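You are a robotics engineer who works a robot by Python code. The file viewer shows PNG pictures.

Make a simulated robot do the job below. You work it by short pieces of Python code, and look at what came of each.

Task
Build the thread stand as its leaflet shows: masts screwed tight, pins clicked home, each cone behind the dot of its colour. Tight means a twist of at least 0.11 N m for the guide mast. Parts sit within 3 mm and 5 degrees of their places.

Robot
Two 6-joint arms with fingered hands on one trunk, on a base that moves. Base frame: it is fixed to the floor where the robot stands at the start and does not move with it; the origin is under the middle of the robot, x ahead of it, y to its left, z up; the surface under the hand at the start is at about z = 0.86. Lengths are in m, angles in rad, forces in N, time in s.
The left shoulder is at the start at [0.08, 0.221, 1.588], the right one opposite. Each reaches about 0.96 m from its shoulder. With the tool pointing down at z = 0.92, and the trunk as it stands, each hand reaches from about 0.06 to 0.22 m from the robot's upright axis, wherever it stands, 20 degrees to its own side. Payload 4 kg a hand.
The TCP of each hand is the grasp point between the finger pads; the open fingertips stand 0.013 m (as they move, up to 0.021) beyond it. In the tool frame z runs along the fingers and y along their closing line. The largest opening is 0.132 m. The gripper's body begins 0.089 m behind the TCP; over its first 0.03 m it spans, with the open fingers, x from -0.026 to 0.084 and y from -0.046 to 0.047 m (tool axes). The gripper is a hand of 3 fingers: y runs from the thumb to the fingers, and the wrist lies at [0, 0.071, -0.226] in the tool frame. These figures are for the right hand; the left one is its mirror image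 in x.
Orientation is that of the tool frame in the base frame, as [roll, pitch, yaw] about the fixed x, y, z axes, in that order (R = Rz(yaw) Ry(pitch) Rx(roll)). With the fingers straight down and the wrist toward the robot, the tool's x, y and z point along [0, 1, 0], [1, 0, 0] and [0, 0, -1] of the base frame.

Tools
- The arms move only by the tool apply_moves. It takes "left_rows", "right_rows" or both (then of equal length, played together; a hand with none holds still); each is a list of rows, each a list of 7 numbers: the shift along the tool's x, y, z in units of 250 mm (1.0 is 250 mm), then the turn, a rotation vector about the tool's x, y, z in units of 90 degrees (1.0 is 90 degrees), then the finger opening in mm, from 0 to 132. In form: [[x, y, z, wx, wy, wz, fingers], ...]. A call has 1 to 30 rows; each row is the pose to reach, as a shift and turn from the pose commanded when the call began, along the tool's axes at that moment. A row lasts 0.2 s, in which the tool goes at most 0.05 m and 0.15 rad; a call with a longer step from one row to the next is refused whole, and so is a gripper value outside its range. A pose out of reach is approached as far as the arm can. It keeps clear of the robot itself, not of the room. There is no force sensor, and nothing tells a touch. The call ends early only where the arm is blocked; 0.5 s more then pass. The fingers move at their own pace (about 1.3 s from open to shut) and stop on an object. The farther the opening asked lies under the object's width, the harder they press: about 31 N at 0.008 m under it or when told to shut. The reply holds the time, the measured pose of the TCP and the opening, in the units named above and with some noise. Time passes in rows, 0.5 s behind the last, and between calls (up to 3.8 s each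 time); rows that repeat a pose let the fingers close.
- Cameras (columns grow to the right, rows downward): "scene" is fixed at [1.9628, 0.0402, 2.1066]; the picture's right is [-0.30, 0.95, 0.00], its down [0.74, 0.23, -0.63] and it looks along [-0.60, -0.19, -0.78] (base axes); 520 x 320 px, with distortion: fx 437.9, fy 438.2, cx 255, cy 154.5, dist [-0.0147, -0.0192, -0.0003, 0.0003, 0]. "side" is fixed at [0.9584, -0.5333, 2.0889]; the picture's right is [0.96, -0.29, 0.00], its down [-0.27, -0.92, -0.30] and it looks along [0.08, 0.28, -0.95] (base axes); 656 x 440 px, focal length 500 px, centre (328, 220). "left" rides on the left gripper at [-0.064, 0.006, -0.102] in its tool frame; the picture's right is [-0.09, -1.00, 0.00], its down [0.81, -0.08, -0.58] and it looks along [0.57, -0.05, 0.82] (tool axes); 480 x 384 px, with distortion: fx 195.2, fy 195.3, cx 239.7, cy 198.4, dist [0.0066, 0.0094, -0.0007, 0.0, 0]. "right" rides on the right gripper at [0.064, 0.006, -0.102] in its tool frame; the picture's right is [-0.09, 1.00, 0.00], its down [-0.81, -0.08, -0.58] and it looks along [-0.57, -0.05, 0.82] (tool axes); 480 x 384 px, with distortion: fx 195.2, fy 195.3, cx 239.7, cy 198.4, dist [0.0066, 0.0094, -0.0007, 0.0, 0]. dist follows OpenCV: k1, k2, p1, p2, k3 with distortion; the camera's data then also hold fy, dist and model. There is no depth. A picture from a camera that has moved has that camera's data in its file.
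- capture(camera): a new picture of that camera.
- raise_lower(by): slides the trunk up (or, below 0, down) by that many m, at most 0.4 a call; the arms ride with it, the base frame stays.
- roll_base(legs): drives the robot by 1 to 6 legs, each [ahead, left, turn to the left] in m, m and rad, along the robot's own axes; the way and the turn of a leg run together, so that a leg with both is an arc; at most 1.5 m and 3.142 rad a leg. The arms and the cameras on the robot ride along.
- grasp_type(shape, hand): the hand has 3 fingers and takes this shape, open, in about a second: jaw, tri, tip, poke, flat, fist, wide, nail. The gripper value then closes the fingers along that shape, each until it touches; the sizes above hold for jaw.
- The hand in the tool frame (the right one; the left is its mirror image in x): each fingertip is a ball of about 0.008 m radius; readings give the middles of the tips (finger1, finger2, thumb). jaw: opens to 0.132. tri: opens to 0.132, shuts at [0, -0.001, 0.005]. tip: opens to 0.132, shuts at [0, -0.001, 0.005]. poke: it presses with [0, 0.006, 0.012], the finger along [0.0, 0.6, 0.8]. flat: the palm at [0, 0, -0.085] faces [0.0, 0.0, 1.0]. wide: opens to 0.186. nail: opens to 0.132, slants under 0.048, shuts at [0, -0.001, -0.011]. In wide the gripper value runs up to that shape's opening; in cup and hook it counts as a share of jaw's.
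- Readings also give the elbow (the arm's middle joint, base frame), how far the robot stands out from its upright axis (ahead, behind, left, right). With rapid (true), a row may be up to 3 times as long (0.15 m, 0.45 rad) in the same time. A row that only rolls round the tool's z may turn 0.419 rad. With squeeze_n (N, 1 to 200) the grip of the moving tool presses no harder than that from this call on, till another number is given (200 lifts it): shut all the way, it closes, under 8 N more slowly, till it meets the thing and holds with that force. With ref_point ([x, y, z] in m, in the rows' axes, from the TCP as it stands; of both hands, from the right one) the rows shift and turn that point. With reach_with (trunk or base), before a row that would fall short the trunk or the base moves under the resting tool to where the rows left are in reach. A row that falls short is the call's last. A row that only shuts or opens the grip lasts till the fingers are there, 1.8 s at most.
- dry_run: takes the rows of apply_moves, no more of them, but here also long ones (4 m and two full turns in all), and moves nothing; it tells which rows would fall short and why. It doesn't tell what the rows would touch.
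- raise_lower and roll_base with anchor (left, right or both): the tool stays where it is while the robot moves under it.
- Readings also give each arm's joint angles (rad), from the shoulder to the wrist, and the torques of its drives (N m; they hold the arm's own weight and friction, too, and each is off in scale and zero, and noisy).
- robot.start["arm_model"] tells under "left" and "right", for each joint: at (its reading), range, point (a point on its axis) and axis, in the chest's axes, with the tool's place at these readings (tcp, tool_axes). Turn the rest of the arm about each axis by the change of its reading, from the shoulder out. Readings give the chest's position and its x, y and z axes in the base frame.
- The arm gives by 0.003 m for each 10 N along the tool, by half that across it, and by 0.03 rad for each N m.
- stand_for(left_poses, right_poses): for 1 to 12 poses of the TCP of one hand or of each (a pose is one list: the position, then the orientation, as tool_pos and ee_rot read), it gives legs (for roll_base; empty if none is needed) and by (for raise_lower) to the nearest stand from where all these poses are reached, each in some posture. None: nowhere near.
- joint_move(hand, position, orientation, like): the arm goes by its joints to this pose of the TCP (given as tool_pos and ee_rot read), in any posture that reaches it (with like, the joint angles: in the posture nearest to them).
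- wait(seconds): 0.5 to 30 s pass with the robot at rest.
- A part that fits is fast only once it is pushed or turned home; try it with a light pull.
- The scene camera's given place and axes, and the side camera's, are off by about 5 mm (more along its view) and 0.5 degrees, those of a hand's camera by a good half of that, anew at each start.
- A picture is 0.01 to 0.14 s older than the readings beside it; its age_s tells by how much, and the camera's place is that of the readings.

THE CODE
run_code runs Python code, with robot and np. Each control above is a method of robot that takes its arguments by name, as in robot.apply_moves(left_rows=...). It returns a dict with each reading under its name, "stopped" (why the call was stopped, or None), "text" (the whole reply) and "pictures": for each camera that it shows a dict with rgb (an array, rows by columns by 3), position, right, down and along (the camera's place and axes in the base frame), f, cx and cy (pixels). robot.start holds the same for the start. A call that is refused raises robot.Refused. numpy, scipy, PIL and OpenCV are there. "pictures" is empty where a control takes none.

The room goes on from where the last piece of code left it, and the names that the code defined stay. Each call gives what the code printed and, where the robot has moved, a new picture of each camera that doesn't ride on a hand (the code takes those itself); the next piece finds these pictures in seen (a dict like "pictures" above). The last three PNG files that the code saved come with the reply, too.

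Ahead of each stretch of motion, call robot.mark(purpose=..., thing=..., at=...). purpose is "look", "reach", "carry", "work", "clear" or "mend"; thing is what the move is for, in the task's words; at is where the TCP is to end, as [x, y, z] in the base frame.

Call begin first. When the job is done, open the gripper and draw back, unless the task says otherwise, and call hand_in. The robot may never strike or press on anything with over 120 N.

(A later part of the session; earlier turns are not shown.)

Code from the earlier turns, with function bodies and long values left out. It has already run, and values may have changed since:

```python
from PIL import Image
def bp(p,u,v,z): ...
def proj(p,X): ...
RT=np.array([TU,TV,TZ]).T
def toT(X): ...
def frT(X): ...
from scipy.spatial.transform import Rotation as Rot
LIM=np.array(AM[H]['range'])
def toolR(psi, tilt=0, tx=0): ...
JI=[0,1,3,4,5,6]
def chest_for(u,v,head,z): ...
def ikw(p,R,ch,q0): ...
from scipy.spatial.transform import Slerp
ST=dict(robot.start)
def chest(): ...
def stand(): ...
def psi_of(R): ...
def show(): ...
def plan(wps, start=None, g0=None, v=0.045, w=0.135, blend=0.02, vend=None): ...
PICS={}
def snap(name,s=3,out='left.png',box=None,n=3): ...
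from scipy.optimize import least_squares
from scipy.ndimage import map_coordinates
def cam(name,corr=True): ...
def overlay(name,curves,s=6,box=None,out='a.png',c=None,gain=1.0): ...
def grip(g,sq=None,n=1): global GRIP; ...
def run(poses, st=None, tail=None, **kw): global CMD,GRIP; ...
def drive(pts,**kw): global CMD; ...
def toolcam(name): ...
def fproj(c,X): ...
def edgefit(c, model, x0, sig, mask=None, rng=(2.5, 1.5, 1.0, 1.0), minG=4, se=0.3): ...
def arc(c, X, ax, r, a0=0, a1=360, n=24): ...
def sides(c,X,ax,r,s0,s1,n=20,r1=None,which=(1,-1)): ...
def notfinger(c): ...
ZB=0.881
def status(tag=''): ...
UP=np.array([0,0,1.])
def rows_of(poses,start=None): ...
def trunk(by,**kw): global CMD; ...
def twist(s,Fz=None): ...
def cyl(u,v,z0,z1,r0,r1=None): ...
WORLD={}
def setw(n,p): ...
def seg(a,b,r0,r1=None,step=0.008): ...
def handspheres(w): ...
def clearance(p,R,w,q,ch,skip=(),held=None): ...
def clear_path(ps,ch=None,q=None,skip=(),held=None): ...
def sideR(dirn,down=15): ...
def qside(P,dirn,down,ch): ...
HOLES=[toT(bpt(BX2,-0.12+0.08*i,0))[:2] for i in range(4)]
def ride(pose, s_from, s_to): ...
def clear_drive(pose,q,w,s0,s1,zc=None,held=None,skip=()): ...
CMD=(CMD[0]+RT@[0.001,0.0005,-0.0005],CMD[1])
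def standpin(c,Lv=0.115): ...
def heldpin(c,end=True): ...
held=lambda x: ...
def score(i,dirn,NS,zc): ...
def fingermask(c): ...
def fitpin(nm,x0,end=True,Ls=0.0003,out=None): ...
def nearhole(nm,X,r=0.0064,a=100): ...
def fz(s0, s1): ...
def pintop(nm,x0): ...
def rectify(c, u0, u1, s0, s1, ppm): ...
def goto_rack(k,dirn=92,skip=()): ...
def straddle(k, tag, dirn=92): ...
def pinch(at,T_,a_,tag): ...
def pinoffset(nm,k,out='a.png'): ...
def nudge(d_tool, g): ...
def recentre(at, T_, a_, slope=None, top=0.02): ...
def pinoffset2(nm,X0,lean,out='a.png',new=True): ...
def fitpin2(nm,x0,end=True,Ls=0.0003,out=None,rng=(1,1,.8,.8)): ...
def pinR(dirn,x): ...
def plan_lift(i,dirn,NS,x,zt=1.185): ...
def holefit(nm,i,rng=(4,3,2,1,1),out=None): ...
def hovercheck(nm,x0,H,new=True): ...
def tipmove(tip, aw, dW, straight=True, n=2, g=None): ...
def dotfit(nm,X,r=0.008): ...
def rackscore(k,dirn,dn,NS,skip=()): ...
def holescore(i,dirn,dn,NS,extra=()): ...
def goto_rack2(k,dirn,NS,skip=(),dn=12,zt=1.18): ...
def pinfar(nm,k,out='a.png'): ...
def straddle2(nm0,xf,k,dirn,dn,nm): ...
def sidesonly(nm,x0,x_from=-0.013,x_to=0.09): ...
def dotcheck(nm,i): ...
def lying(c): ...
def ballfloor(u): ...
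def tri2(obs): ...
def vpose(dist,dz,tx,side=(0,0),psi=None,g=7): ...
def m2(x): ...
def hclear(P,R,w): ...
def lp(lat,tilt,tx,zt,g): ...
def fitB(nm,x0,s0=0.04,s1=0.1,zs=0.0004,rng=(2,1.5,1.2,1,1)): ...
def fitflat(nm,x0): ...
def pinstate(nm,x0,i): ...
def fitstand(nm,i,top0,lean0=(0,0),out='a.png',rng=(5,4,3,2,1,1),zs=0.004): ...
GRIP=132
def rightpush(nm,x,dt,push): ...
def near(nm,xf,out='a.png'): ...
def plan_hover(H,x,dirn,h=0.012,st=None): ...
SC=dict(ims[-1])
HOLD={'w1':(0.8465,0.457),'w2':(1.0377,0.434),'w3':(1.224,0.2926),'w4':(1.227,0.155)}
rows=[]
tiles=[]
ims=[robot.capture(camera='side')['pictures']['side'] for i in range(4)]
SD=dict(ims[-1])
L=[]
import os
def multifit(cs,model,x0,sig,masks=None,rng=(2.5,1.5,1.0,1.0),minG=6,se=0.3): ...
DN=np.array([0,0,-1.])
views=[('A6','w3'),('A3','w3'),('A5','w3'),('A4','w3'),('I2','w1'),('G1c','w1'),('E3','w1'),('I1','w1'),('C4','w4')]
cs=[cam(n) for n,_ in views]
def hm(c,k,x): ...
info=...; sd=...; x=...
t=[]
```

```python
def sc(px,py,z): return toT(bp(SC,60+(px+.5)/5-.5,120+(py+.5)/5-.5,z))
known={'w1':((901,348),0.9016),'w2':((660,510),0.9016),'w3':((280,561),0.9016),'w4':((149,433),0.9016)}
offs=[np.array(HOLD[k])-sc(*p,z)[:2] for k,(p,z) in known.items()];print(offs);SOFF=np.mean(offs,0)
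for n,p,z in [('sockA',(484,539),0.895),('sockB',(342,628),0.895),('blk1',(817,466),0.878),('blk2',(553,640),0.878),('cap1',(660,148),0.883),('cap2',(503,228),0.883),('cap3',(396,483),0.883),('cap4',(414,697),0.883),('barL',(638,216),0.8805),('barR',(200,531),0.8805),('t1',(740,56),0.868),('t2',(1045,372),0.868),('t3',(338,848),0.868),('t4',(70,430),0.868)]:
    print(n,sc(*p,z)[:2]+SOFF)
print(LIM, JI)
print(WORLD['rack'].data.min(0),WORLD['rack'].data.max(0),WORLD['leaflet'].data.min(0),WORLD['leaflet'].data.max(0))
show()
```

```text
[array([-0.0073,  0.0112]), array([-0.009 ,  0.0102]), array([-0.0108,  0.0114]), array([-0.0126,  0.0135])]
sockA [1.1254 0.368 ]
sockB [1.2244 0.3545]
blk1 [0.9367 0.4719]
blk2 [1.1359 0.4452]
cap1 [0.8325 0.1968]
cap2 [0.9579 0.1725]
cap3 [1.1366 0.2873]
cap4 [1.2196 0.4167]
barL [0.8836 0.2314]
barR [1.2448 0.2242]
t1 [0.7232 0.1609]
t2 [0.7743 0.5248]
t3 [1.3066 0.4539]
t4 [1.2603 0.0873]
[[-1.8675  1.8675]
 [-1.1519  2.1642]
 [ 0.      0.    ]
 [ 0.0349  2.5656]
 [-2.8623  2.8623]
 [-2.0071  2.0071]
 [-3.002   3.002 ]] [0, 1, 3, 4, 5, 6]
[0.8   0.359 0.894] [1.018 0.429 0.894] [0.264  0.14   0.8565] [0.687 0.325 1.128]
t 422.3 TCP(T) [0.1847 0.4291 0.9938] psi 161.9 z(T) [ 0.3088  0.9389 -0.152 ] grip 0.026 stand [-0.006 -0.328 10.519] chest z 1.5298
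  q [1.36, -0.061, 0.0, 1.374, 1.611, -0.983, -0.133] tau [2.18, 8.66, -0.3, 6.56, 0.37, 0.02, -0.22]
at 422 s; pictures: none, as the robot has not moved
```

```python
def boxpts(p0,p1,wd,z0,z1):
    p0=np.array(p0,float);p1=np.array(p1,float);d=p1-p0;L=np.linalg.norm(d);d/=L;n=np.array([-d[1],d[0]])
    return np.array([[*(p0+d*s+n*t),z] for s in np.linspace(0,L,int(L/0.004)+2) for t in np.linspace(-wd/2,wd/2,int(wd/0.004)+2) for z in np.linspace(z0,z1,int((z1-z0)/0.004)+2)])
setw('sockA',cyl(1.1254,0.368,0.868,0.897,0.0145));setw('sockB',cyl(1.2244,0.3545,0.868,0.897,0.0145))
setw('blk',np.vstack([boxpts((0.934,0.452),(0.939,0.492),0.012,0.868,0.878),boxpts((1.133,0.425),(1.139,0.465),0.012,0.868,0.878)]))
CAPS={'c1':(0.8325,0.1968),'c2':(0.9579,0.1725),'c3':(1.1366,0.2873),'c4':(1.2196,0.4167)}
for k,(u,v) in CAPS.items(): setw(k,np.vstack([cyl(u,v,0.868,0.874,0.018),cyl(u,v,0.874,0.884,0.01)]))
setw('bar',boxpts((0.87,0.2315),(1.256,0.2235),0.022,0.868,0.884))
def qvert(P,psi,ch):
    R=toolR(psi);W=frT(P)+R@np.array([0,0.071,-0.226]);loc=ch[1].T@(W-ch[0]);a=np.arctan2(loc[1]-0.221,loc[0]-0.074);best=None
    for q5 in (-0.3,0.3):
      for q7 in (-2.2,-0.8,0.8,2.2):
        q,e=ikw(frT(P),R,ch,np.array([a,0.3,0,0.9,q5,-1.4,q7]))
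        if e<1e-4 and q[5]<0 and abs(q[4])<1.8: return q
    return None
for nm,(u,v),zs in [('h1',HOLES[0][:2],(0.93,1.14)),('h4',HOLES[3][:2],(0.93,1.14)),('w1',HOLD['w1'],(0.899,1.12))]:
  for psi in (180,0,210,-30):
    for du in (0.0,0.1,0.2,0.3):
        ch=chest_for(u-du,-0.33,10,1.587);o=[]
        for z in zs:
            q=qvert([u,v,z],psi,ch)
            o.append(None if q is None else (np.round(q[[0,1,3,4,5,6]],2).tolist(),clearance(frT([u,v,z]),toolR(psi),30,q,ch,skip=('q1','q4','w1') if nm=='w1' else ('q'+nm[1],))))
        print(nm,psi,du,*o)
```

```text
h1 180 0.0 ([1.61, 0.54, 0.76, 0.68, -1.49, -5.05], (0.02, 'q2')) ([1.6, 0.5, 1.45, 0.75, -1.99, -4.62], (0.0762, 'mast1'))
h1 180 0.1 ([1.42, 0.49, 0.84, 0.71, -1.4, -4.89], (0.02, 'q2')) ([1.42, 0.46, 1.5, 0.74, -1.88, -4.47], (0.0762, 'mast1'))
h1 180 0.2 ([1.23, 0.52, 0.79, 0.72, -1.27, -4.76], (0.02, 'q2')) ([1.23, 0.48, 1.47, 0.7, -1.76, -4.34], (0.0762, 'mast1'))
h1 180 0.3 ([1.06, 0.65, 0.55, 0.76, -1.08, -4.7], (0.02, 'q2')) ([1.06, 0.55, 1.35, 0.65, -1.62, -4.24], (0.0762, 'mast1'))
h1 0 0.0 ([1.34, 0.49, 0.84, -0.71, -1.42, -1.37], (0.0217, 'q2')) ([1.34, 0.47, 1.5, -0.75, -1.9, -1.79], (0.0844, 'mast1'))
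h1 0 0.1 ([1.16, 0.56, 0.72, -0.68, -1.5, -1.21], (0.0217, 'q2')) ([1.16, 0.51, 1.43, -0.76, -2.0, -1.64], (0.0844, 'mast1'))
h1 0 0.2 None ([0.99, 0.6, 1.28, -0.74, -2.06, -1.46], (0.0844, 'mast1'))
h1 0 0.3 None ([0.84, 0.75, 1.01, -0.67, -2.07, -1.25], (0.0844, 'mast1'))
h1 210 0.0 ([1.6, 0.39, 1.0, 0.7, -1.23, -4.59], (-0.0007, 'mast1')) ([1.6, 0.4, 1.6, 0.66, -1.71, -4.2], (0.0841, 'mast1'))
h1 210 0.1 ([1.4, 0.35, 1.05, 0.67, -1.12, -4.41], (-0.0007, 'mast1')) ([1.4, 0.37, 1.64, 0.59, -1.62, -4.04], (0.0841, 'mast1'))
h1 210 0.2 ([1.2, 0.39, 1.0, 0.62, -0.98, -4.24], (-0.0007, 'mast1')) ([1.2, 0.4, 1.61, 0.5, -1.51, -3.9], (0.0841, 'mast1'))
h1 210 0.3 ([1.02, 0.5, 0.82, 0.57, -0.83, -4.1], (-0.0007, 'mast1')) ([1.02, 0.47, 1.49, 0.41, -1.4, -3.76], (0.0841, 'mast1'))
h1 -30 0.0 ([1.36, 0.35, 1.05, -0.68, -1.14, -1.85], (0.0111, 'leaflet:arm')) ([1.36, 0.37, 1.64, -0.61, -1.63, -2.22], (0.0778, 'mast1'))
h1 -30 0.1 ([1.16, 0.4, 0.97, -0.71, -1.24, -1.67], (0.0213, 'leaflet:arm')) ([1.16, 0.41, 1.59, -0.68, -1.72, -2.06], (0.0778, 'mast1'))
h1 -30 0.2 ([0.98, 0.54, 0.76, -0.73, -1.29, -1.47], (0.0218, 'q2')) ([0.98, 0.49, 1.45, -0.72, -1.79, -1.9], (0.0778, 'mast1'))
h1 -30 0.3 None ([0.82, 0.63, 1.22, -0.73, -1.81, -1.72], (0.0778, 'mast1'))
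h4 180 0.0 ([1.6, 0.56, 0.73, 0.68, -1.48, -5.05], (0.0217, 'q3')) ([1.6, 0.51, 1.43, 0.75, -1.98, -4.62], (0.0834, 'mast2'))
h4 180 0.1 ([1.42, 0.5, 0.81, 0.71, -1.39, -4.89], (0.0217, 'q3')) ([1.42, 0.47, 1.48, 0.74, -1.88, -4.47], (0.0834, 'mast2'))
h4 180 0.2 ([1.24, 0.54, 0.76, 0.73, -1.26, -4.77], (0.0217, 'q3')) ([1.23, 0.49, 1.45, 0.7, -1.76, -4.35], (0.0834, 'mast2'))
h4 180 0.3 ([1.06, 0.68, 0.49, 0.77, -1.06, -4.72], (0.0217, 'q3')) ([1.06, 0.56, 1.34, 0.65, -1.62, -4.25], (0.0834, 'mast2'))
h4 0 0.0 ([1.34, 0.51, 0.81, -0.71, -1.41, -1.37], (0.02, 'q3')) ([1.34, 0.48, 1.48, -0.75, -1.9, -1.79], (0.0752, 'mast2'))
h4 0 0.1 ([1.16, 0.58, 0.69, -0.68, -1.49, -1.2], (0.02, 'q3')) ([1.16, 0.52, 1.42, -0.76, -1.99, -1.64], (0.0752, 'mast2'))
h4 0 0.2 None ([0.99, 0.61, 1.26, -0.74, -2.06, -1.46], (0.0752, 'mast2'))
h4 0 0.3 None ([0.85, 0.76, 0.99, -0.67, -2.06, -1.25], (0.0752, 'mast2'))
h4 210 0.0 ([1.6, 0.4, 0.98, 0.7, -1.22, -4.59], (0.0116, 'leaflet:arm')) ([1.6, 0.41, 1.59, 0.66, -1.7, -4.2], (0.0768, 'mast2'))
h4 210 0.1 ([1.4, 0.37, 1.03, 0.67, -1.11, -4.41], (0.0092, 'leaflet:arm')) ([1.4, 0.38, 1.63, 0.59, -1.61, -4.05], (0.0768, 'mast2'))
h4 210 0.2 ([1.21, 0.4, 0.98, 0.62, -0.98, -4.25], (0.0114, 'leaflet:arm')) ([1.2, 0.41, 1.59, 0.5, -1.51, -3.9], (0.0768, 'mast2'))
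h4 210 0.3 ([1.02, 0.51, 0.8, 0.58, -0.82, -4.11], (0.0192, 'leaflet:arm')) ([1.02, 0.48, 1.47, 0.42, -1.39, -3.77], (0.0768, 'mast2'))
h4 -30 0.0 ([1.36, 0.37, 1.03, -0.68, -1.13, -1.84], (0.0093, 'leaflet:arm')) ([1.36, 0.38, 1.63, -0.61, -1.63, -2.21], (0.0832, 'mast2'))
h4 -30 0.1 ([1.16, 0.42, 0.95, -0.71, -1.23, -1.66], (0.0125, 'leaflet:arm')) ([1.16, 0.42, 1.57, -0.68, -1.72, -2.06], (0.0832, 'mast2'))
h4 -30 0.2 ([0.98, 0.55, 0.73, -0.73, -1.28, -1.47], (0.0222, 'leaflet:arm')) ([0.98, 0.5, 1.44, -0.72, -1.78, -1.89], (0.0832, 'mast2'))
h4 -30 0.3 None ([0.83, 0.64, 1.2, -0.72, -1.81, -1.72], (0.0832, 'mast2'))
w1 180 0.0 None ([1.6, 0.55, 1.31, 0.73, -1.91, -4.68], (0.1729, 'yel'))
w1 180 0.1 None ([1.42, 0.51, 1.36, 0.72, -1.82, -4.53], (0.1729, 'yel'))
w1 180 0.2 None ([1.24, 0.53, 1.33, 0.69, -1.69, -4.41], (0.1461, 'leaflet:arm'))
w1 180 0.3 None ([1.07, 0.61, 1.2, 0.65, -1.55, -4.31], (0.1476, 'leaflet:arm'))
w1 0 0.0 None ([1.34, 0.52, 1.35, -0.73, -1.83, -1.73], (0.1749, 'red'))
w1 0 0.1 None ([1.17, 0.56, 1.29, -0.73, -1.93, -1.58], (0.1749, 'red'))
w1 0 0.2 None ([1.0, 0.65, 1.12, -0.71, -1.98, -1.4], (0.1749, 'red'))
w1 0 0.3 None ([0.86, 0.83, 0.8, -0.64, -1.95, -1.18], (0.1749, 'red'))
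w1 210 0.0 ([1.59, 0.54, 0.65, 0.76, -1.08, -4.72], (0.0006, 'rack')) ([1.59, 0.44, 1.47, 0.65, -1.64, -4.24], (0.1683, 'yel'))
w1 210 0.1 ([1.4, 0.49, 0.74, 0.73, -0.98, -4.54], (0.0006, 'rack')) ([1.4, 0.42, 1.51, 0.59, -1.54, -4.09], (0.1683, 'yel'))
w1 210 0.2 ([1.21, 0.54, 0.66, 0.71, -0.84, -4.4], (0.0006, 'rack')) ([1.21, 0.44, 1.48, 0.51, -1.44, -3.95], (0.1458, 'leaflet:arm'))
w1 210 0.3 None ([1.03, 0.52, 1.35, 0.43, -1.32, -3.82], (0.1436, 'leaflet:arm'))
w1 -30 0.0 ([1.36, 0.49, 0.73, -0.75, -1.0, -1.72], (0.0049, 'rack')) ([1.36, 0.42, 1.51, -0.61, -1.56, -2.17], (0.171, 'red'))
w1 -30 0.1 ([1.17, 0.56, 0.61, -0.77, -1.08, -1.53], (0.0049, 'rack')) ([1.17, 0.45, 1.46, -0.67, -1.65, -2.01], (0.171, 'red'))
w1 -30 0.2 None ([1.0, 0.54, 1.31, -0.7, -1.71, -1.85], (0.171, 'red'))
w1 -30 0.3 None ([0.84, 0.69, 1.06, -0.71, -1.72, -1.67], (0.171, 'red'))
at 422 s; pictures: none, as the robot has not moved
```

```python
def qv(P,psi,ch):
    R=toolR(psi);W=frT(P)+R@np.array([0,0.071,-0.226]);loc=ch[1].T@(W-ch[0]);a=np.arctan2(loc[1]-0.221,loc[0]-0.074)
    q,e=ikw(frT(P),R,ch,np.array([a,0.4,0,1.1,0.65,-1.4,1.6+np.radians(psi-180)]))
    return q if e<1e-4 else None
def evalst(u,v,psi,du,zc,zs,skip,w=46,vs=-0.33,hd=10):
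    ch=chest_for(u-du,vs,hd,zc);m=9;cl=(9,None);qs=[]
    for z,dv in zs:
        q=qv([u,v+dv,z],psi,ch)
        if q is None: return None
        qs.append(q);c_=clearance(frT([u,v+dv,z]),toolR(psi),w,q,ch,skip=skip);cl=min(cl,c_,key=lambda a:a[0])
    qs=np.array(qs);return 'q4min %.2f q6min %.2f q1 %.2f q7 %.2f'%(qs[:,3].min(),qs[:,5].min(),qs[0,0],qs[-1,6]),cl
for zc in (1.53,1.56):
  for nm,(u,v),zs,sk in [('h1',HOLES[0][:2],((0.93,0),(1.11,-0.02)),('q1',)),('h4',HOLES[3][:2],((0.93,0),(1.11,-0.02)),('q4',)),('w1',HOLD['w1'],((0.899,0),(1.11,-0.04)),('w1',))]:
    for psi in (180,190,200):
        print(zc,nm,psi,[evalst(u,v,psi,du,zc,zs,sk) for du in (0.15,0.25)])
```

```text
1.53 h1 180 [('q4min 1.09 q6min -1.90 q1 1.33 q7 1.95', (0.0168, 'q2')), ('q4min 1.00 q6min -1.77 q1 1.14 q7 2.07', (0.0168, 'q2'))]
1.53 h1 190 [('q4min 1.16 q6min -1.81 q1 1.32 q7 2.09', (0.015, 'mast1')), ('q4min 1.07 q6min -1.68 q1 1.14 q7 2.21', (0.015, 'mast1'))]
1.53 h1 200 [('q4min 1.21 q6min -1.72 q1 1.31 q7 2.22', (0.0057, 'mast1')), ('q4min 1.12 q6min -1.61 q1 1.12 q7 2.35', (0.0057, 'mast1'))]
1.53 h4 180 [('q4min 1.07 q6min -1.89 q1 1.33 q7 1.95', (0.0023, 'leaflet:arm')), ('q4min 0.98 q6min -1.76 q1 1.15 q7 2.06', (0.0077, 'leaflet:arm'))]
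1.53 h4 190 [('q4min 1.14 q6min -1.80 q1 1.32 q7 2.08', (-0.0022, 'leaflet:arm')), ('q4min 1.05 q6min -1.68 q1 1.14 q7 2.20', (0.0026, 'leaflet:arm'))]
1.53 h4 200 [('q4min 1.19 q6min -1.72 q1 1.32 q7 2.22', (-0.0052, 'leaflet:arm')), ('q4min 1.11 q6min -1.60 q1 1.13 q7 2.35', (-0.0017, 'leaflet:arm'))]
1.53 w1 180 [('q4min 0.81 q6min -1.89 q1 1.33 q7 1.95', (0.0089, 'rack')), ('q4min 0.68 q6min -1.76 q1 1.15 q7 2.06', (0.0089, 'rack'))]
1.53 w1 190 [('q4min 0.90 q6min -1.80 q1 1.33 q7 2.08', (0.0041, 'rack')), ('q4min 0.78 q6min -1.68 q1 1.15 q7 2.20', (0.0041, 'rack'))]
1.53 w1 200 [('q4min 0.97 q6min -1.72 q1 1.32 q7 2.22', (-0.0004, 'rack')), ('q4min 0.86 q6min -1.60 q1 1.14 q7 2.35', (-0.0004, 'rack'))]
1.56 h1 180 [('q4min 0.97 q6min -1.84 q1 1.33 q7 1.90', (0.0168, 'q2')), ('q4min 0.87 q6min -1.71 q1 1.14 q7 2.02', (0.0168, 'q2'))]
1.56 h1 190 [('q4min 1.04 q6min -1.75 q1 1.32 q7 2.04', (0.015, 'mast1')), ('q4min 0.94 q6min -1.62 q1 1.14 q7 2.16', (0.015, 'mast1'))]
1.56 h1 200 [('q4min 1.10 q6min -1.66 q1 1.31 q7 2.18', (0.0057, 'mast1')), ('q4min 1.01 q6min -1.54 q1 1.12 q7 2.31', (0.0057, 'mast1'))]
1.56 h4 180 [('q4min 0.95 q6min -1.84 q1 1.33 q7 1.89', (0.0161, 'leaflet:arm')), ('q4min 0.84 q6min -1.70 q1 1.15 q7 2.01', (0.0187, 'q3'))]
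1.56 h4 190 [('q4min 1.02 q6min -1.74 q1 1.32 q7 2.03', (0.0097, 'leaflet:arm')), ('q4min 0.92 q6min -1.62 q1 1.14 q7 2.16', (0.0151, 'leaflet:arm'))]
1.56 h4 200 [('q4min 1.08 q6min -1.66 q1 1.32 q7 2.17', (0.0049, 'leaflet:arm')), ('q4min 0.98 q6min -1.54 q1 1.13 q7 2.31', (0.0096, 'leaflet:arm'))]
1.56 w1 180 [('q4min 0.61 q6min -1.84 q1 1.33 q7 1.89', (0.0089, 'rack')), ('q4min 0.34 q6min -1.71 q1 1.15 q7 2.01', (0.0089, 'rack'))]
1.56 w1 190 [('q4min 0.72 q6min -1.75 q1 1.33 q7 2.03', (0.0041, 'rack')), ('q4min 0.56 q6min -1.62 q1 1.15 q7 2.16', (0.0041, 'rack'))]
1.56 w1 200 [('q4min 0.81 q6min -1.66 q1 1.32 q7 2.18', (-0.0004, 'rack')), ('q4min 0.67 q6min -1.54 q1 1.14 q7 2.31', (-0.0004, 'rack'))]
at 422 s; pictures: none, as the robot has not moved
```

```python
ZC=1.57;ZTR=1.08;ZH=0.9016
def vp(u,v,z,psi=180): return frT([u,v,z]),toolR(psi)
NS=(0.69,-0.33,10);s0=stand()
hov=ride(vp(HOLD['w1'][0],0.425,ZTR,177),NS,s0);print(toT(hov[0]),psi_of(hov[1]))
by=ZC-ST['chest position'][2];ch=chest();ch2=(ch[0]+by*UP,ch[1]);st=(CMD[0]+by*UP,CMD[1])
Rm=Slerp([0,1],Rot.from_matrix([CMD[1],hov[1]]))(0.25).as_matrix()
ps=plan([(st[0]+0.02*UP,CMD[1],26),(st[0]+0.055*UP+0.2*(hov[0]-st[0])*[1,1,0],Rm,30),(*hov,46)],start=st,g0=26,blend=0.02)
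info,q=clear_path(ps,ch2);print(info,clear_drive(hov,q,46,s0,NS,ZC),q,by)
for p in ps: print(toT(p[0]),round(p[2]))
print(robot.dry_run(left_rows=rows_of(ps,st))['text'][:400])
```

```text
[0.1435 0.4283 1.08  ] 177.51874427787652
{'n': 12, 'err': 0.0, 'margin': 0.24, 'q4': 1.42, 'clear': (0.0228, 'q1'), 'at': 0} (0.0487, 'mast1', np.float64(0.0)) [ 1.3153  0.4326  0.      1.4239  0.7128 -1.7684  1.7809] 0.040200000000000014
[0.1853 0.4286 1.0573] 26
[0.1821 0.4286 1.0711] 28
[0.179  0.4286 1.0842] 29
[0.1752 0.4286 1.0891] 31
[0.1709 0.4285 1.0879] 33
[0.1667 0.4285 1.0867] 35
[0.1624 0.4284 1.0854] 37
[0.1582 0.4284 1.0842] 39
[0.1539 0.4284 1.083 ] 41
[0.1497 0.4283 1.0818] 43
[0.1455 0.4283 1.0806] 45
[0.1435 0.4283 1.08  ] 46
every row is in reach
left fingertips at the last pose, as now bent (base frame): [[0.53, 0.067, 1.036], [0.518, 0.046, 1.036], [0.56, 0.036, 1.037]]
at 422 s; pictures: scene, side
```

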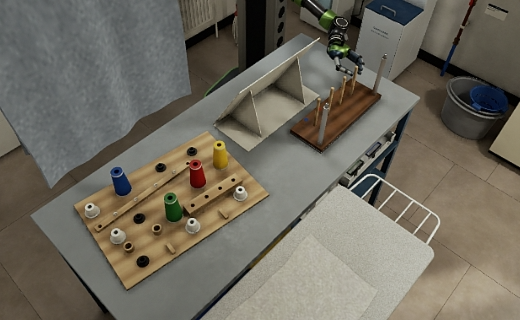

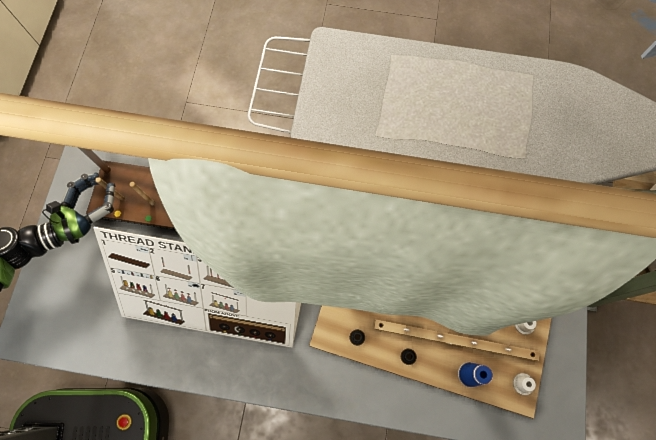

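```python
robot.mark(purpose="clear",thing="pin",at=list(map(float,hov[0])))
trunk(by);run(ps,CMD);snap('J0',out=None)
robot.mark(purpose="reach",thing="white cone seat",at=list(map(float,frT([*HOLD['w1'],0.8996]))))
drive([NS]);show();snap('J1',out=None)
Image.fromarray(np.hstack([PICS['J0']['rgb'],PICS['J1']['rgb']])).resize((1920,768),Image.BICUBIC).save('a.png')
```

```text
t 432.0 TCP(T) [0.8392 0.427  1.0815] psi 177.0 z(T) [-0.0012  0.0081 -1.    ] grip 0.0457 stand [ 0.692 -0.33  10.232] chest z 1.5698
  q [1.326, 0.426, 0.0, 1.442, 0.717, -1.782, 1.773] tau [1.9, 18.45, -0.67, 6.15, 0.16, 0.5, -0.05]
at 432 s; pictures: scene, side, a.png
```

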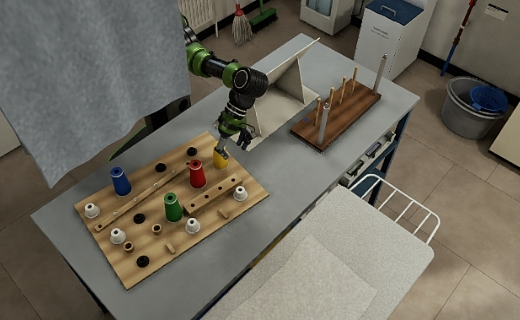

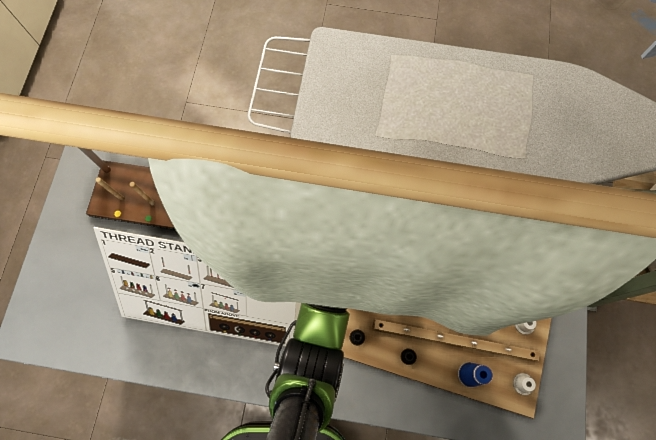

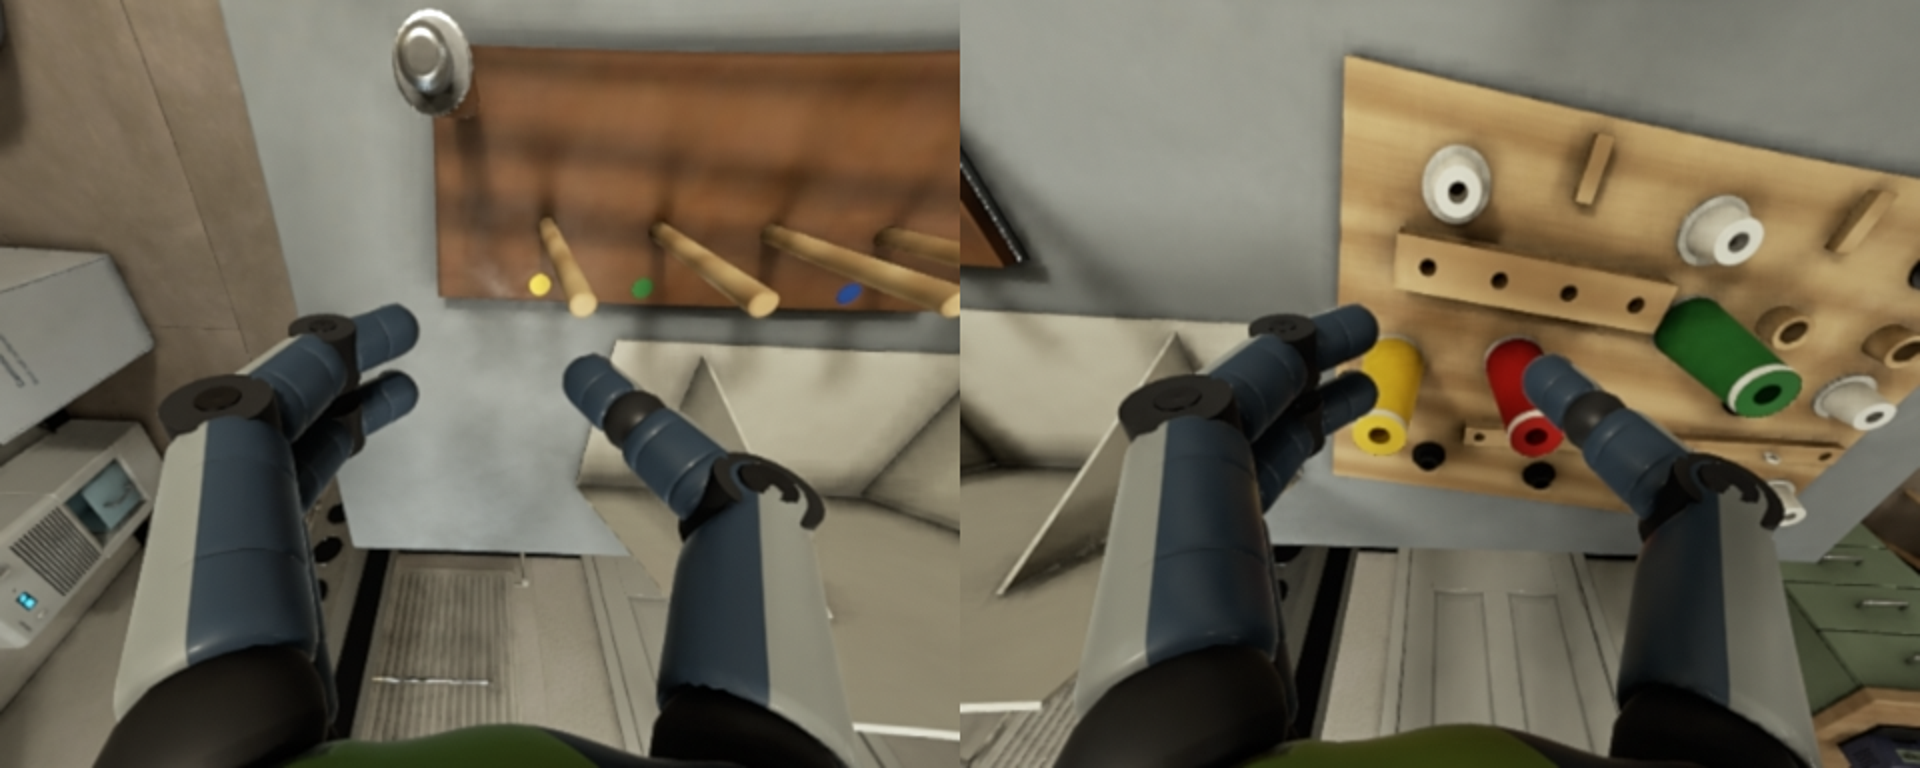

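```python
HR=dict(rt=0.015,rb=0.0061,h=0.0298,rf=0.0242,r2=0.0184)
def holdm(c,X,a=DN):
    return [arc(c,X,a,HR['rt'],0,360,32),arc(c,X,a,HR['rb'],0,360,16),arc(c,X+a*HR['h'],a,HR['rf'],-100,100,28)]
def showfit(nm,m,X,h=30,s=10,out='a.png',c=None,gain=1.0):
    c=c or cam(nm);uv=proj(c,X).astype(int);return overlay(nm,[a for a,_ in m],s,(uv[0]-h,uv[1]-h,uv[0]+h,uv[1]+h),out,c=c,gain=gain)
def fitholder(nm,X0,zs=0.0003,rng=(6,4,2,1,1),out='a.png',h=30):
    c=cam(nm);x,sd,info=edgefit(c,lambda x:holdm(c,np.array(x)),X0,[.006,.006,zs],fingermask(c),rng=rng)
    print('holder',toT(x),'tool',(x-c['t'])@c['R'],sd,info)
    if out: showfit(nm,holdm(c,x),x,h,600//(2*h),out)
    return x
def pintop(nm,i,T0=None,out='b.png',rng=(5,3,2,1,1),smax=0.125):
    c=cam(nm);F0=frT([*HOLES[i][:2],ZB]);T0=F0+0.136*UP if T0 is None else T0
    def m(x):
        T=np.array([x[0],x[1],1.017]);F=np.array([x[2],x[3],ZB]);a=(F-T)/np.linalg.norm(F-T)
        return [arc(c,T+a*0.0008,a,0.0057,90,270,16),arc(c,T+a*0.0008,a,0.0057,-70,70,8)]+sides(c,T,a,0.006,0.004,smax,24)+[arc(c,F,a,0.0062,-80,80,10)]
    x,sd,info=edgefit(c,m,[*T0[:2],*F0[:2]],[.006,.006,.003,.003],fingermask(c),rng=rng);T=np.array([x[0],x[1],1.017]);F=np.array([x[2],x[3],ZB])
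    print('pin',i+1,'top',toT(T),'foot',toT(F),'lean',(T-F)@RT,info)
    if out: showfit(nm,m(x),(T+F)/2,45,7,out)
    return T,F
X=fitholder('J1',frT([*HOLD['w1'],ZH]))
pintop('J0',0);pintop('J0',1,out='c.png')
def grasp_holder(X,psi):
    R=toolR(psi);return X-0.002*UP-R@np.array([0,0.0016,0]),R
P,R=grasp_holder(X,177)
ps=plan([(P+0.06*UP,R,46),(P,R,46)],start=CMD,blend=0.02);print(clear_path(ps,skip=('w1',)))
```

```text
holder [0.8441 0.4554 0.9014] tool [-0.0275 -0.0042  0.1796] [0.0001 0.0001 0.0003] (76, 76, 0.15)
pin 1 top [0.1847 0.4305 1.017 ] foot [0.1861 0.4344 0.881 ] lean [-0.0014 -0.0039  0.136 ] (67, 82, 0.32)
pin 2 top [0.2637 0.4341 1.017 ] foot [0.2654 0.436  0.881 ] lean [-0.0017 -0.0018  0.136 ] (74, 82, 0.28)
({'n': 6, 'err': 0.0, 'margin': 0.28, 'q4': 0.5, 'clear': (0.009, 'rack'), 'at': 5}, array([ 1.3104,  0.6621,  0.    ,  0.4959,  0.7446, -1.2387,  1.318 ]))
at 432 s; pictures: a.png, b.png, c.png
```

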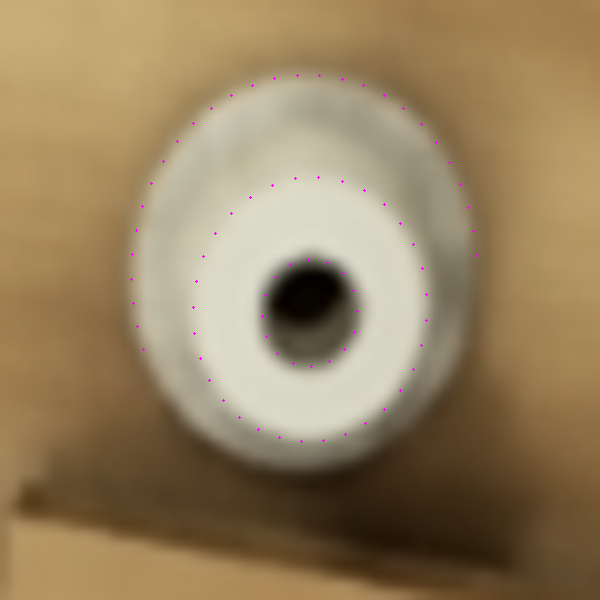

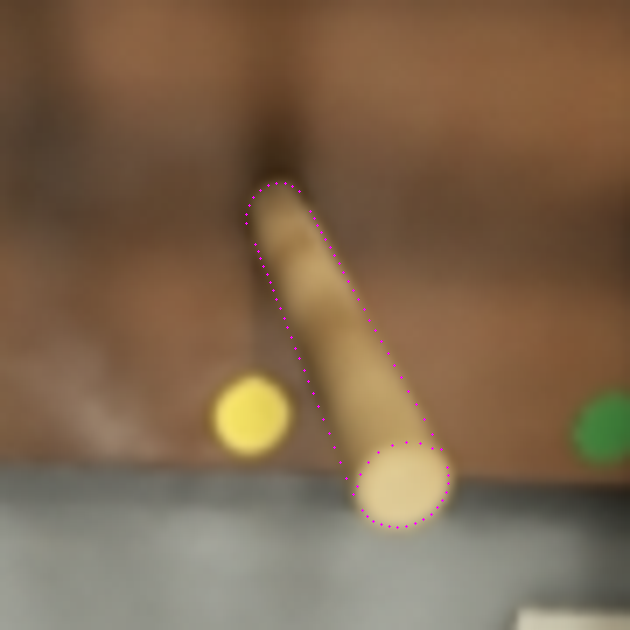

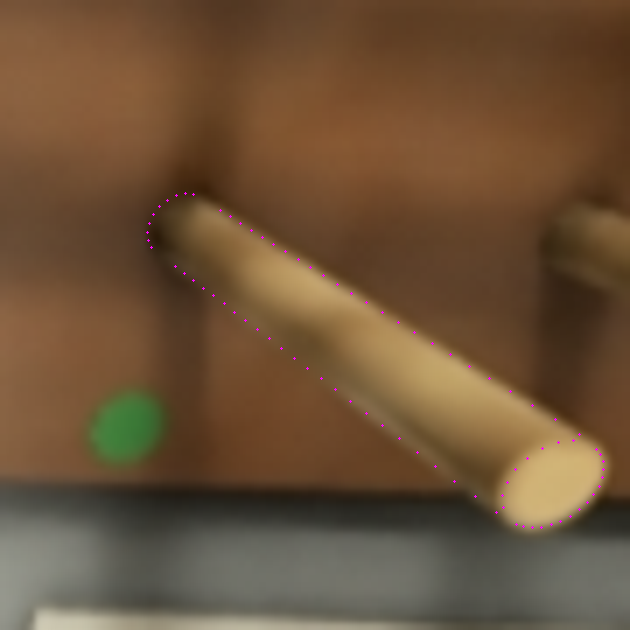

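```python
robot.mark(purpose="reach",thing="white cone seat",at=list(map(float,P)))
run(ps,CMD);status();snap('J2',out=None)
X2=fitholder('J2',X,zs=0.002,h=60)
```

```text
psi 177.1 TCP [0.8467 0.4571 0.9002] lag mm [1.  1.7 0.8] rot lag [-0.0028  0.0037  0.0017] tau [5.06, 0.22, 0.19, -0.12] w 0.0457 tips [[-11.5, 31.3, 6.1], [12.4, 31.5, 5.4], [-0.2, -31.8, 3.9]]
holder [0.8445 0.4555 0.902 ] tool [ 0.0016  0.0023 -0.0025] [0.     0.0001 0.0002] (72, 76, 0.37)
at 434 s; pictures: scene, side, a.png
```

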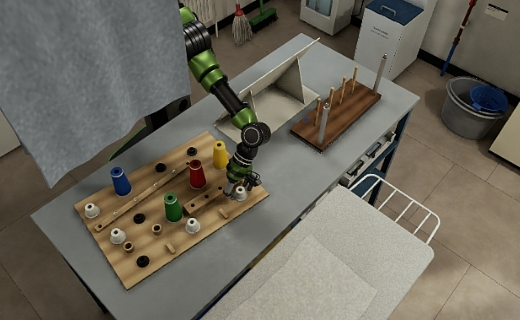

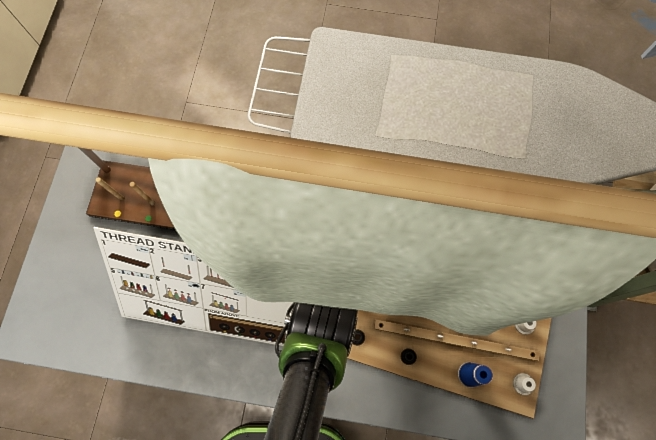

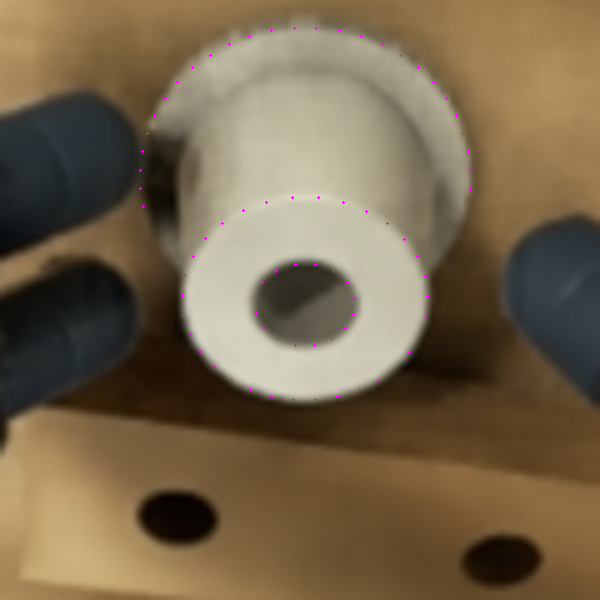

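```python
c=cam('J2')
def m(x):
    X=np.array([x[0],x[1],0.9018]);return [arc(c,X,DN,x[2],0,360,48),arc(c,X,DN,x[3],0,360,24),arc(c,X+DN*x[4],DN,x[5],-100,100,40),arc(c,X+DN*x[4],DN,x[6],-50,50,16)]
x,sd,info=edgefit(c,m,[X2[0],X2[1],0.015,0.0064,0.03,0.024,0.0185],[.002,.002,.001,.001,.002,.001,.001],fingermask(c),rng=(2,1.5,1,1));print(x[2:],sd[2:],info)
robot.mark(purpose="reach",thing="white cone seat",at=list(map(float,CMD[0])))
grip(20,sq=8);status();snap('J3',out=None)
X3=fitholder('J3',X2,zs=0.002,h=60)
```

```text
[0.015  0.0065 0.0302 0.0241 0.0176] [0.     0.     0.0002 0.0001 0.0001] (120, 128, 0.29)
 psi 177.1 TCP [0.8465 0.4571 0.9   ] lag mm [0.7 1.7 0.6] rot lag [-0.0038  0.0038  0.0017] tau [5.4, 0.16, 0.12, -0.04] w 0.0239 tips [[-11.5, 17.9, 4.5], [11.8, 21.2, 4.4], [0.4, -19.6, 4.3]]
holder [0.8446 0.4559 0.9033] tool [ 0.0012  0.002  -0.004 ] [0.0001 0.0001 0.0002] (62, 76, 0.37)
at 435 s; pictures: scene, side, a.png
```

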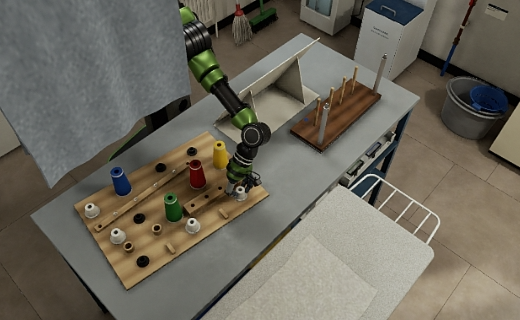

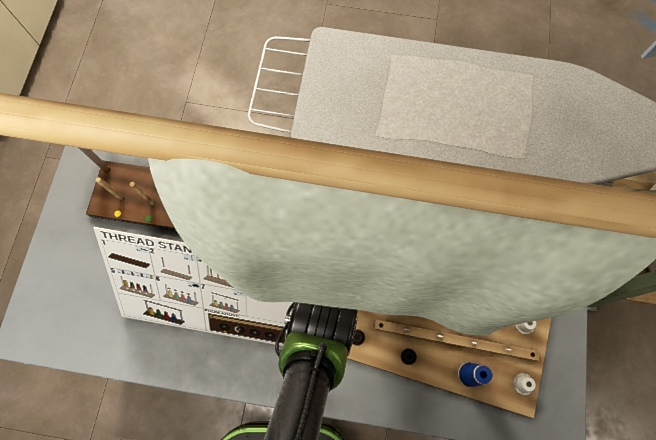

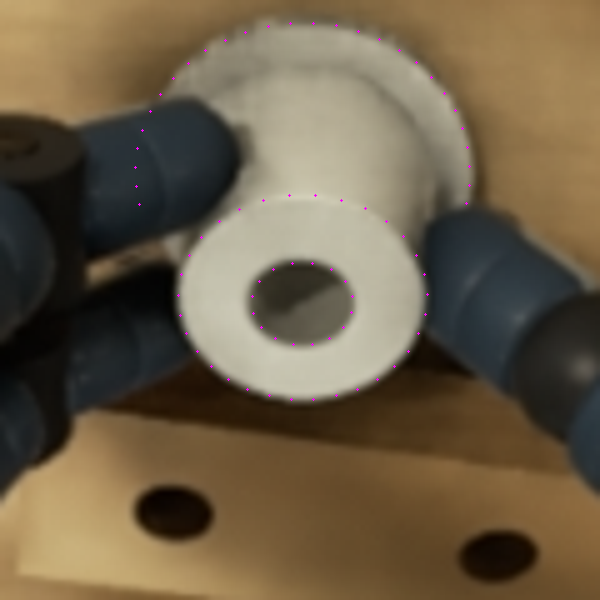

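```python
HR.update(rb=0.0065,h=0.0302,rf=0.0241)
def axof(x): a=np.array([x[3],x[4],1.]);return a/np.linalg.norm(a)
def heldholder(nm,x0,out='a.png',rng=(3,2,1,1),zs=0.002,new=True):
    if new: snap(nm,out=None)
    c=toolcam(nm);m=lambda x:[arc(c,np.array(x[:3]),axof(x),HR['rt'],0,360,48),arc(c,np.array(x[:3]),axof(x),HR['rb'],0,360,24),arc(c,np.array(x[:3])+axof(x)*HR['h'],axof(x),HR['rf'],-100,100,48)]
    x,sd,info=edgefit(c,m,x0,[.003,.003,zs,.05,.05],fingermask(c),rng=rng)
    print(nm,'top(tool)',x[:3],'tilt',x[3:],'bottom',x[:3]+axof(x)*0.034,'sd',sd,info)
    if out: showfit(nm,m(x),x[:3]+[0,0,0.012],60,5,out,c=c)
    return x
for nm in ('J2','J3'): xh=heldholder(nm,[0.0014,0.002,-0.003,0,0],new=False,out=None)
robot.mark(purpose="carry",thing="white cone seat",at=list(map(float,frT([*HOLES[3][:2],0.93]))))
ps=plan([(CMD[0]+0.045*UP,CMD[1],GRIP)],start=CMD,v=0.025);run(ps,CMD);status()
xh=heldholder('J4',xh)
```

```text
J2 top(tool) [ 0.0017  0.0023 -0.0024] tilt [ 0.0013 -0.0064] bottom [0.0017 0.0021 0.0316] sd [0.0001 0.     0.0001 0.0029 0.0021] (114, 120, 0.26)
J3 top(tool) [ 0.0016  0.0022 -0.0033] tilt [-0.0012 -0.0292] bottom [0.0016 0.0012 0.0307] sd [0.0001 0.     0.0002 0.0031 0.0027] (95, 120, 0.21)
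 psi 177.1 TCP [0.8452 0.454  0.9448] lag mm [-0.5 -1.4  0.4] rot lag [-0.0038  0.0038  0.0017] tau [6.46, 0.16, 0.12, -0.08] w 0.0236 tips [[-11.5, 17.9, 4.5], [11.8, 21.2, 4.4], [0.4, -19.6, 4.3]]
J4 top(tool) [ 0.0012  0.0018 -0.0036] tilt [-0.0366 -0.0026] bottom [-0.0001  0.0018  0.0304] sd [0.0001 0.     0.0002 0.0031 0.0026] (101, 120, 0.33)
at 436 s; pictures: scene, side, a.png
```

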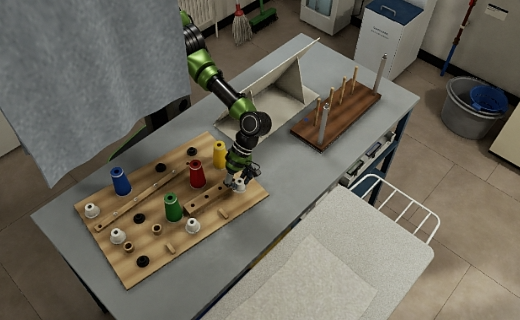

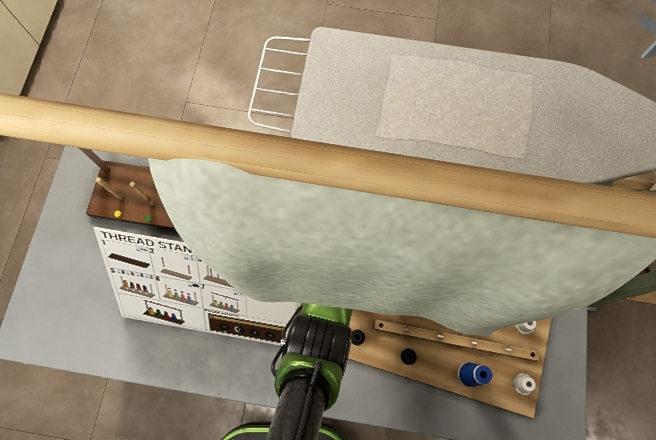

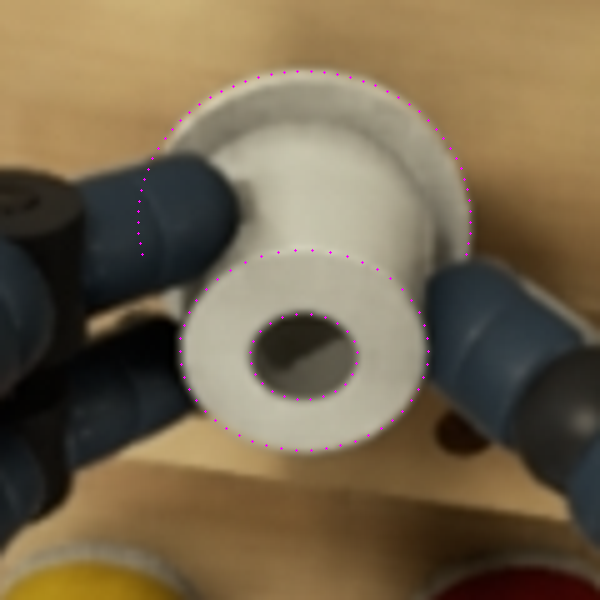

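```python
HH=0.034
def heldholder(nm,x0,out='a.png',rng=(3,2,1,1),zs=0.002,new=True):
    if new: snap(nm,out=None)
    c=toolcam(nm)
    def m(x):
        T=np.array(x[:3]);a=axof(x);return [arc(c,T,a,HR['rt'],0,360,48),arc(c,T,a,HR['rb'],0,360,24),arc(c,T+a*HH,a,0.024,-50,50,28),arc(c,T+a*0.03,a,0.024,70,100,8),arc(c,T+a*0.03,a,0.024,-100,-70,8)]
    x,sd,info=edgefit(c,m,x0,[.003,.003,zs,.05,.05],fingermask(c),rng=rng)
    print(nm,'top(tool)',x[:3],'tilt',x[3:],'bottom',x[:3]+axof(x)*HH,info)
    if out: showfit(nm,m(x),x[:3]+[0,0,0.012],60,5,out,c=c)
    return x
xh=heldholder('J4',xh,new=False)
c=toolcam('J4');uv=proj(c,np.array([-0.02,0.002,0.03])).astype(int);overlay('J4',[],20,(uv[0]-25,uv[1]-12,uv[0]+25,uv[1]+18),'b.png',c=c)
WORLD.pop('w1',None)
def hheld(x): return np.vstack([[*(x[:3]+axof(x)*0.016),0.019]]+[[*(x[:3]+axof(x)*0.03+0.02*np.array([np.cos(t),np.sin(t),0])),0.004] for t in np.arange(0,6.28,0.4)])
def carry_plan(NS,arr,pre,heldS,g=None,skip=(),v=0.045):
    g=GRIP if g is None else g;s0=stand();hov=ride(arr,NS,s0)
    ps=plan(list(pre)+[(*hov,g)],start=CMD,blend=0.025,v=v)
    info,q=clear_path(ps,held=heldS,skip=skip);print(info,clear_drive(hov,q,g,s0,NS,held=heldS),'hov',toT(hov[0]));return ps
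NS=(0.25,-0.33,10)
ps=carry_plan(NS,vp(HOLES[3][0],0.405,ZTR),[],hheld(xh))
```

```text
J4 top(tool) [ 0.0018  0.0018 -0.0027] tilt [-0.01   -0.0149] bottom [0.0014 0.0013 0.0313] (102, 116, 0.26)
{'n': 5, 'err': 0.0, 'margin': 0.27, 'q4': 0.97, 'clear': (0.038, 'rack'), 'at': 0} (0.0328, 'q4', np.float64(1.0)) hov [0.8653 0.4054 1.08  ]
at 436 s; pictures: a.png, b.png
```

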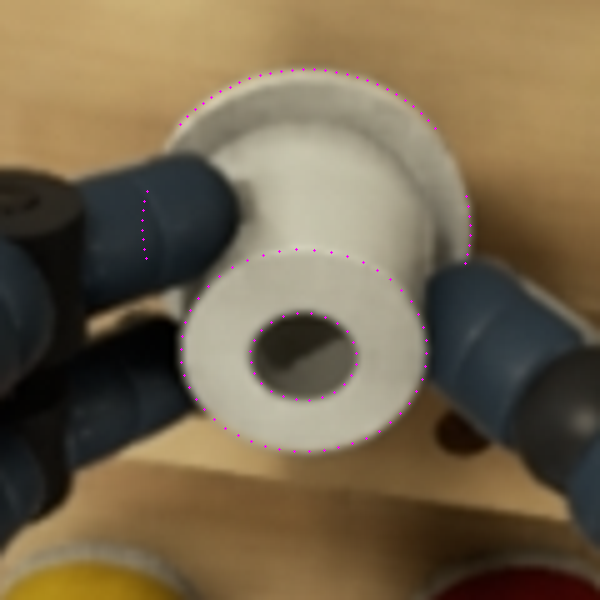

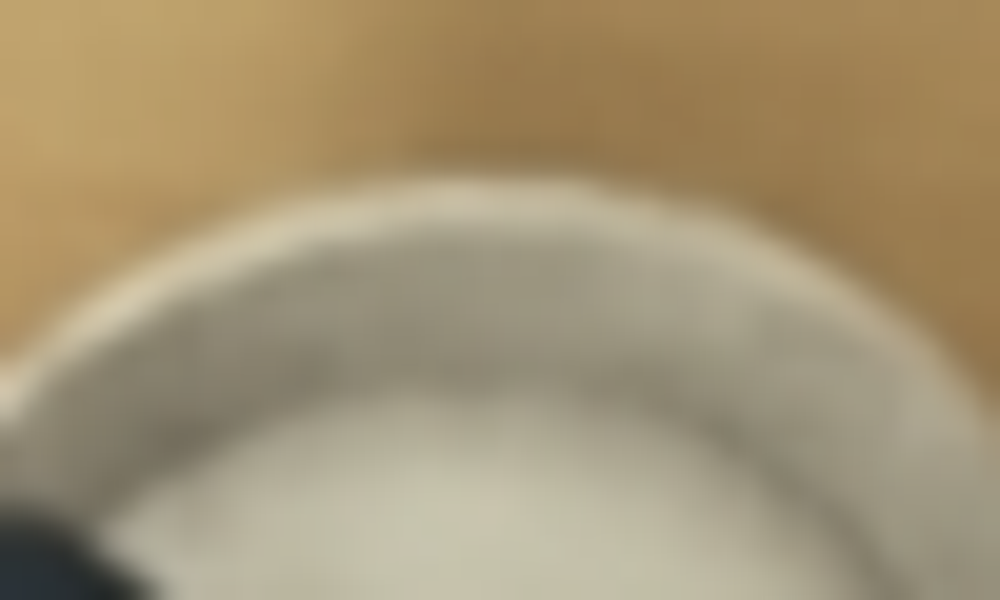

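```python
run(ps,CMD);drive([NS]);show()
xh=heldholder('J5',xh)
T4,F4=pintop('J5',3)
Image.fromarray(PICS['J5']['rgb']).resize((960,768),Image.BICUBIC).save('c.png')
```

```text
t 440.9 TCP(T) [0.4192 0.4031 1.0801] psi -179.7 z(T) [ 0.0026 -0.007  -1.    ] grip 0.0227 stand [ 0.249 -0.329 10.461] chest z 1.5702
  q [1.274, 0.365, 0.0, 1.531, 0.709, -1.747, 1.876] tau [1.5, 17.01, -0.21, 6.34, 0.18, 0.53, -0.02]
J5 top(tool) [ 0.0016  0.0017 -0.0029] tilt [-0.0395 -0.0225] bottom [0.0003 0.0009 0.031 ] (95, 116, 0.25)
pin 4 top [0.4253 0.4389 1.017 ] foot [0.4264 0.4366 0.881 ] lean [-0.0011  0.0023  0.136 ] (76, 82, 0.24)
at 441 s; pictures: scene, side, a.png, b.png, c.png
```

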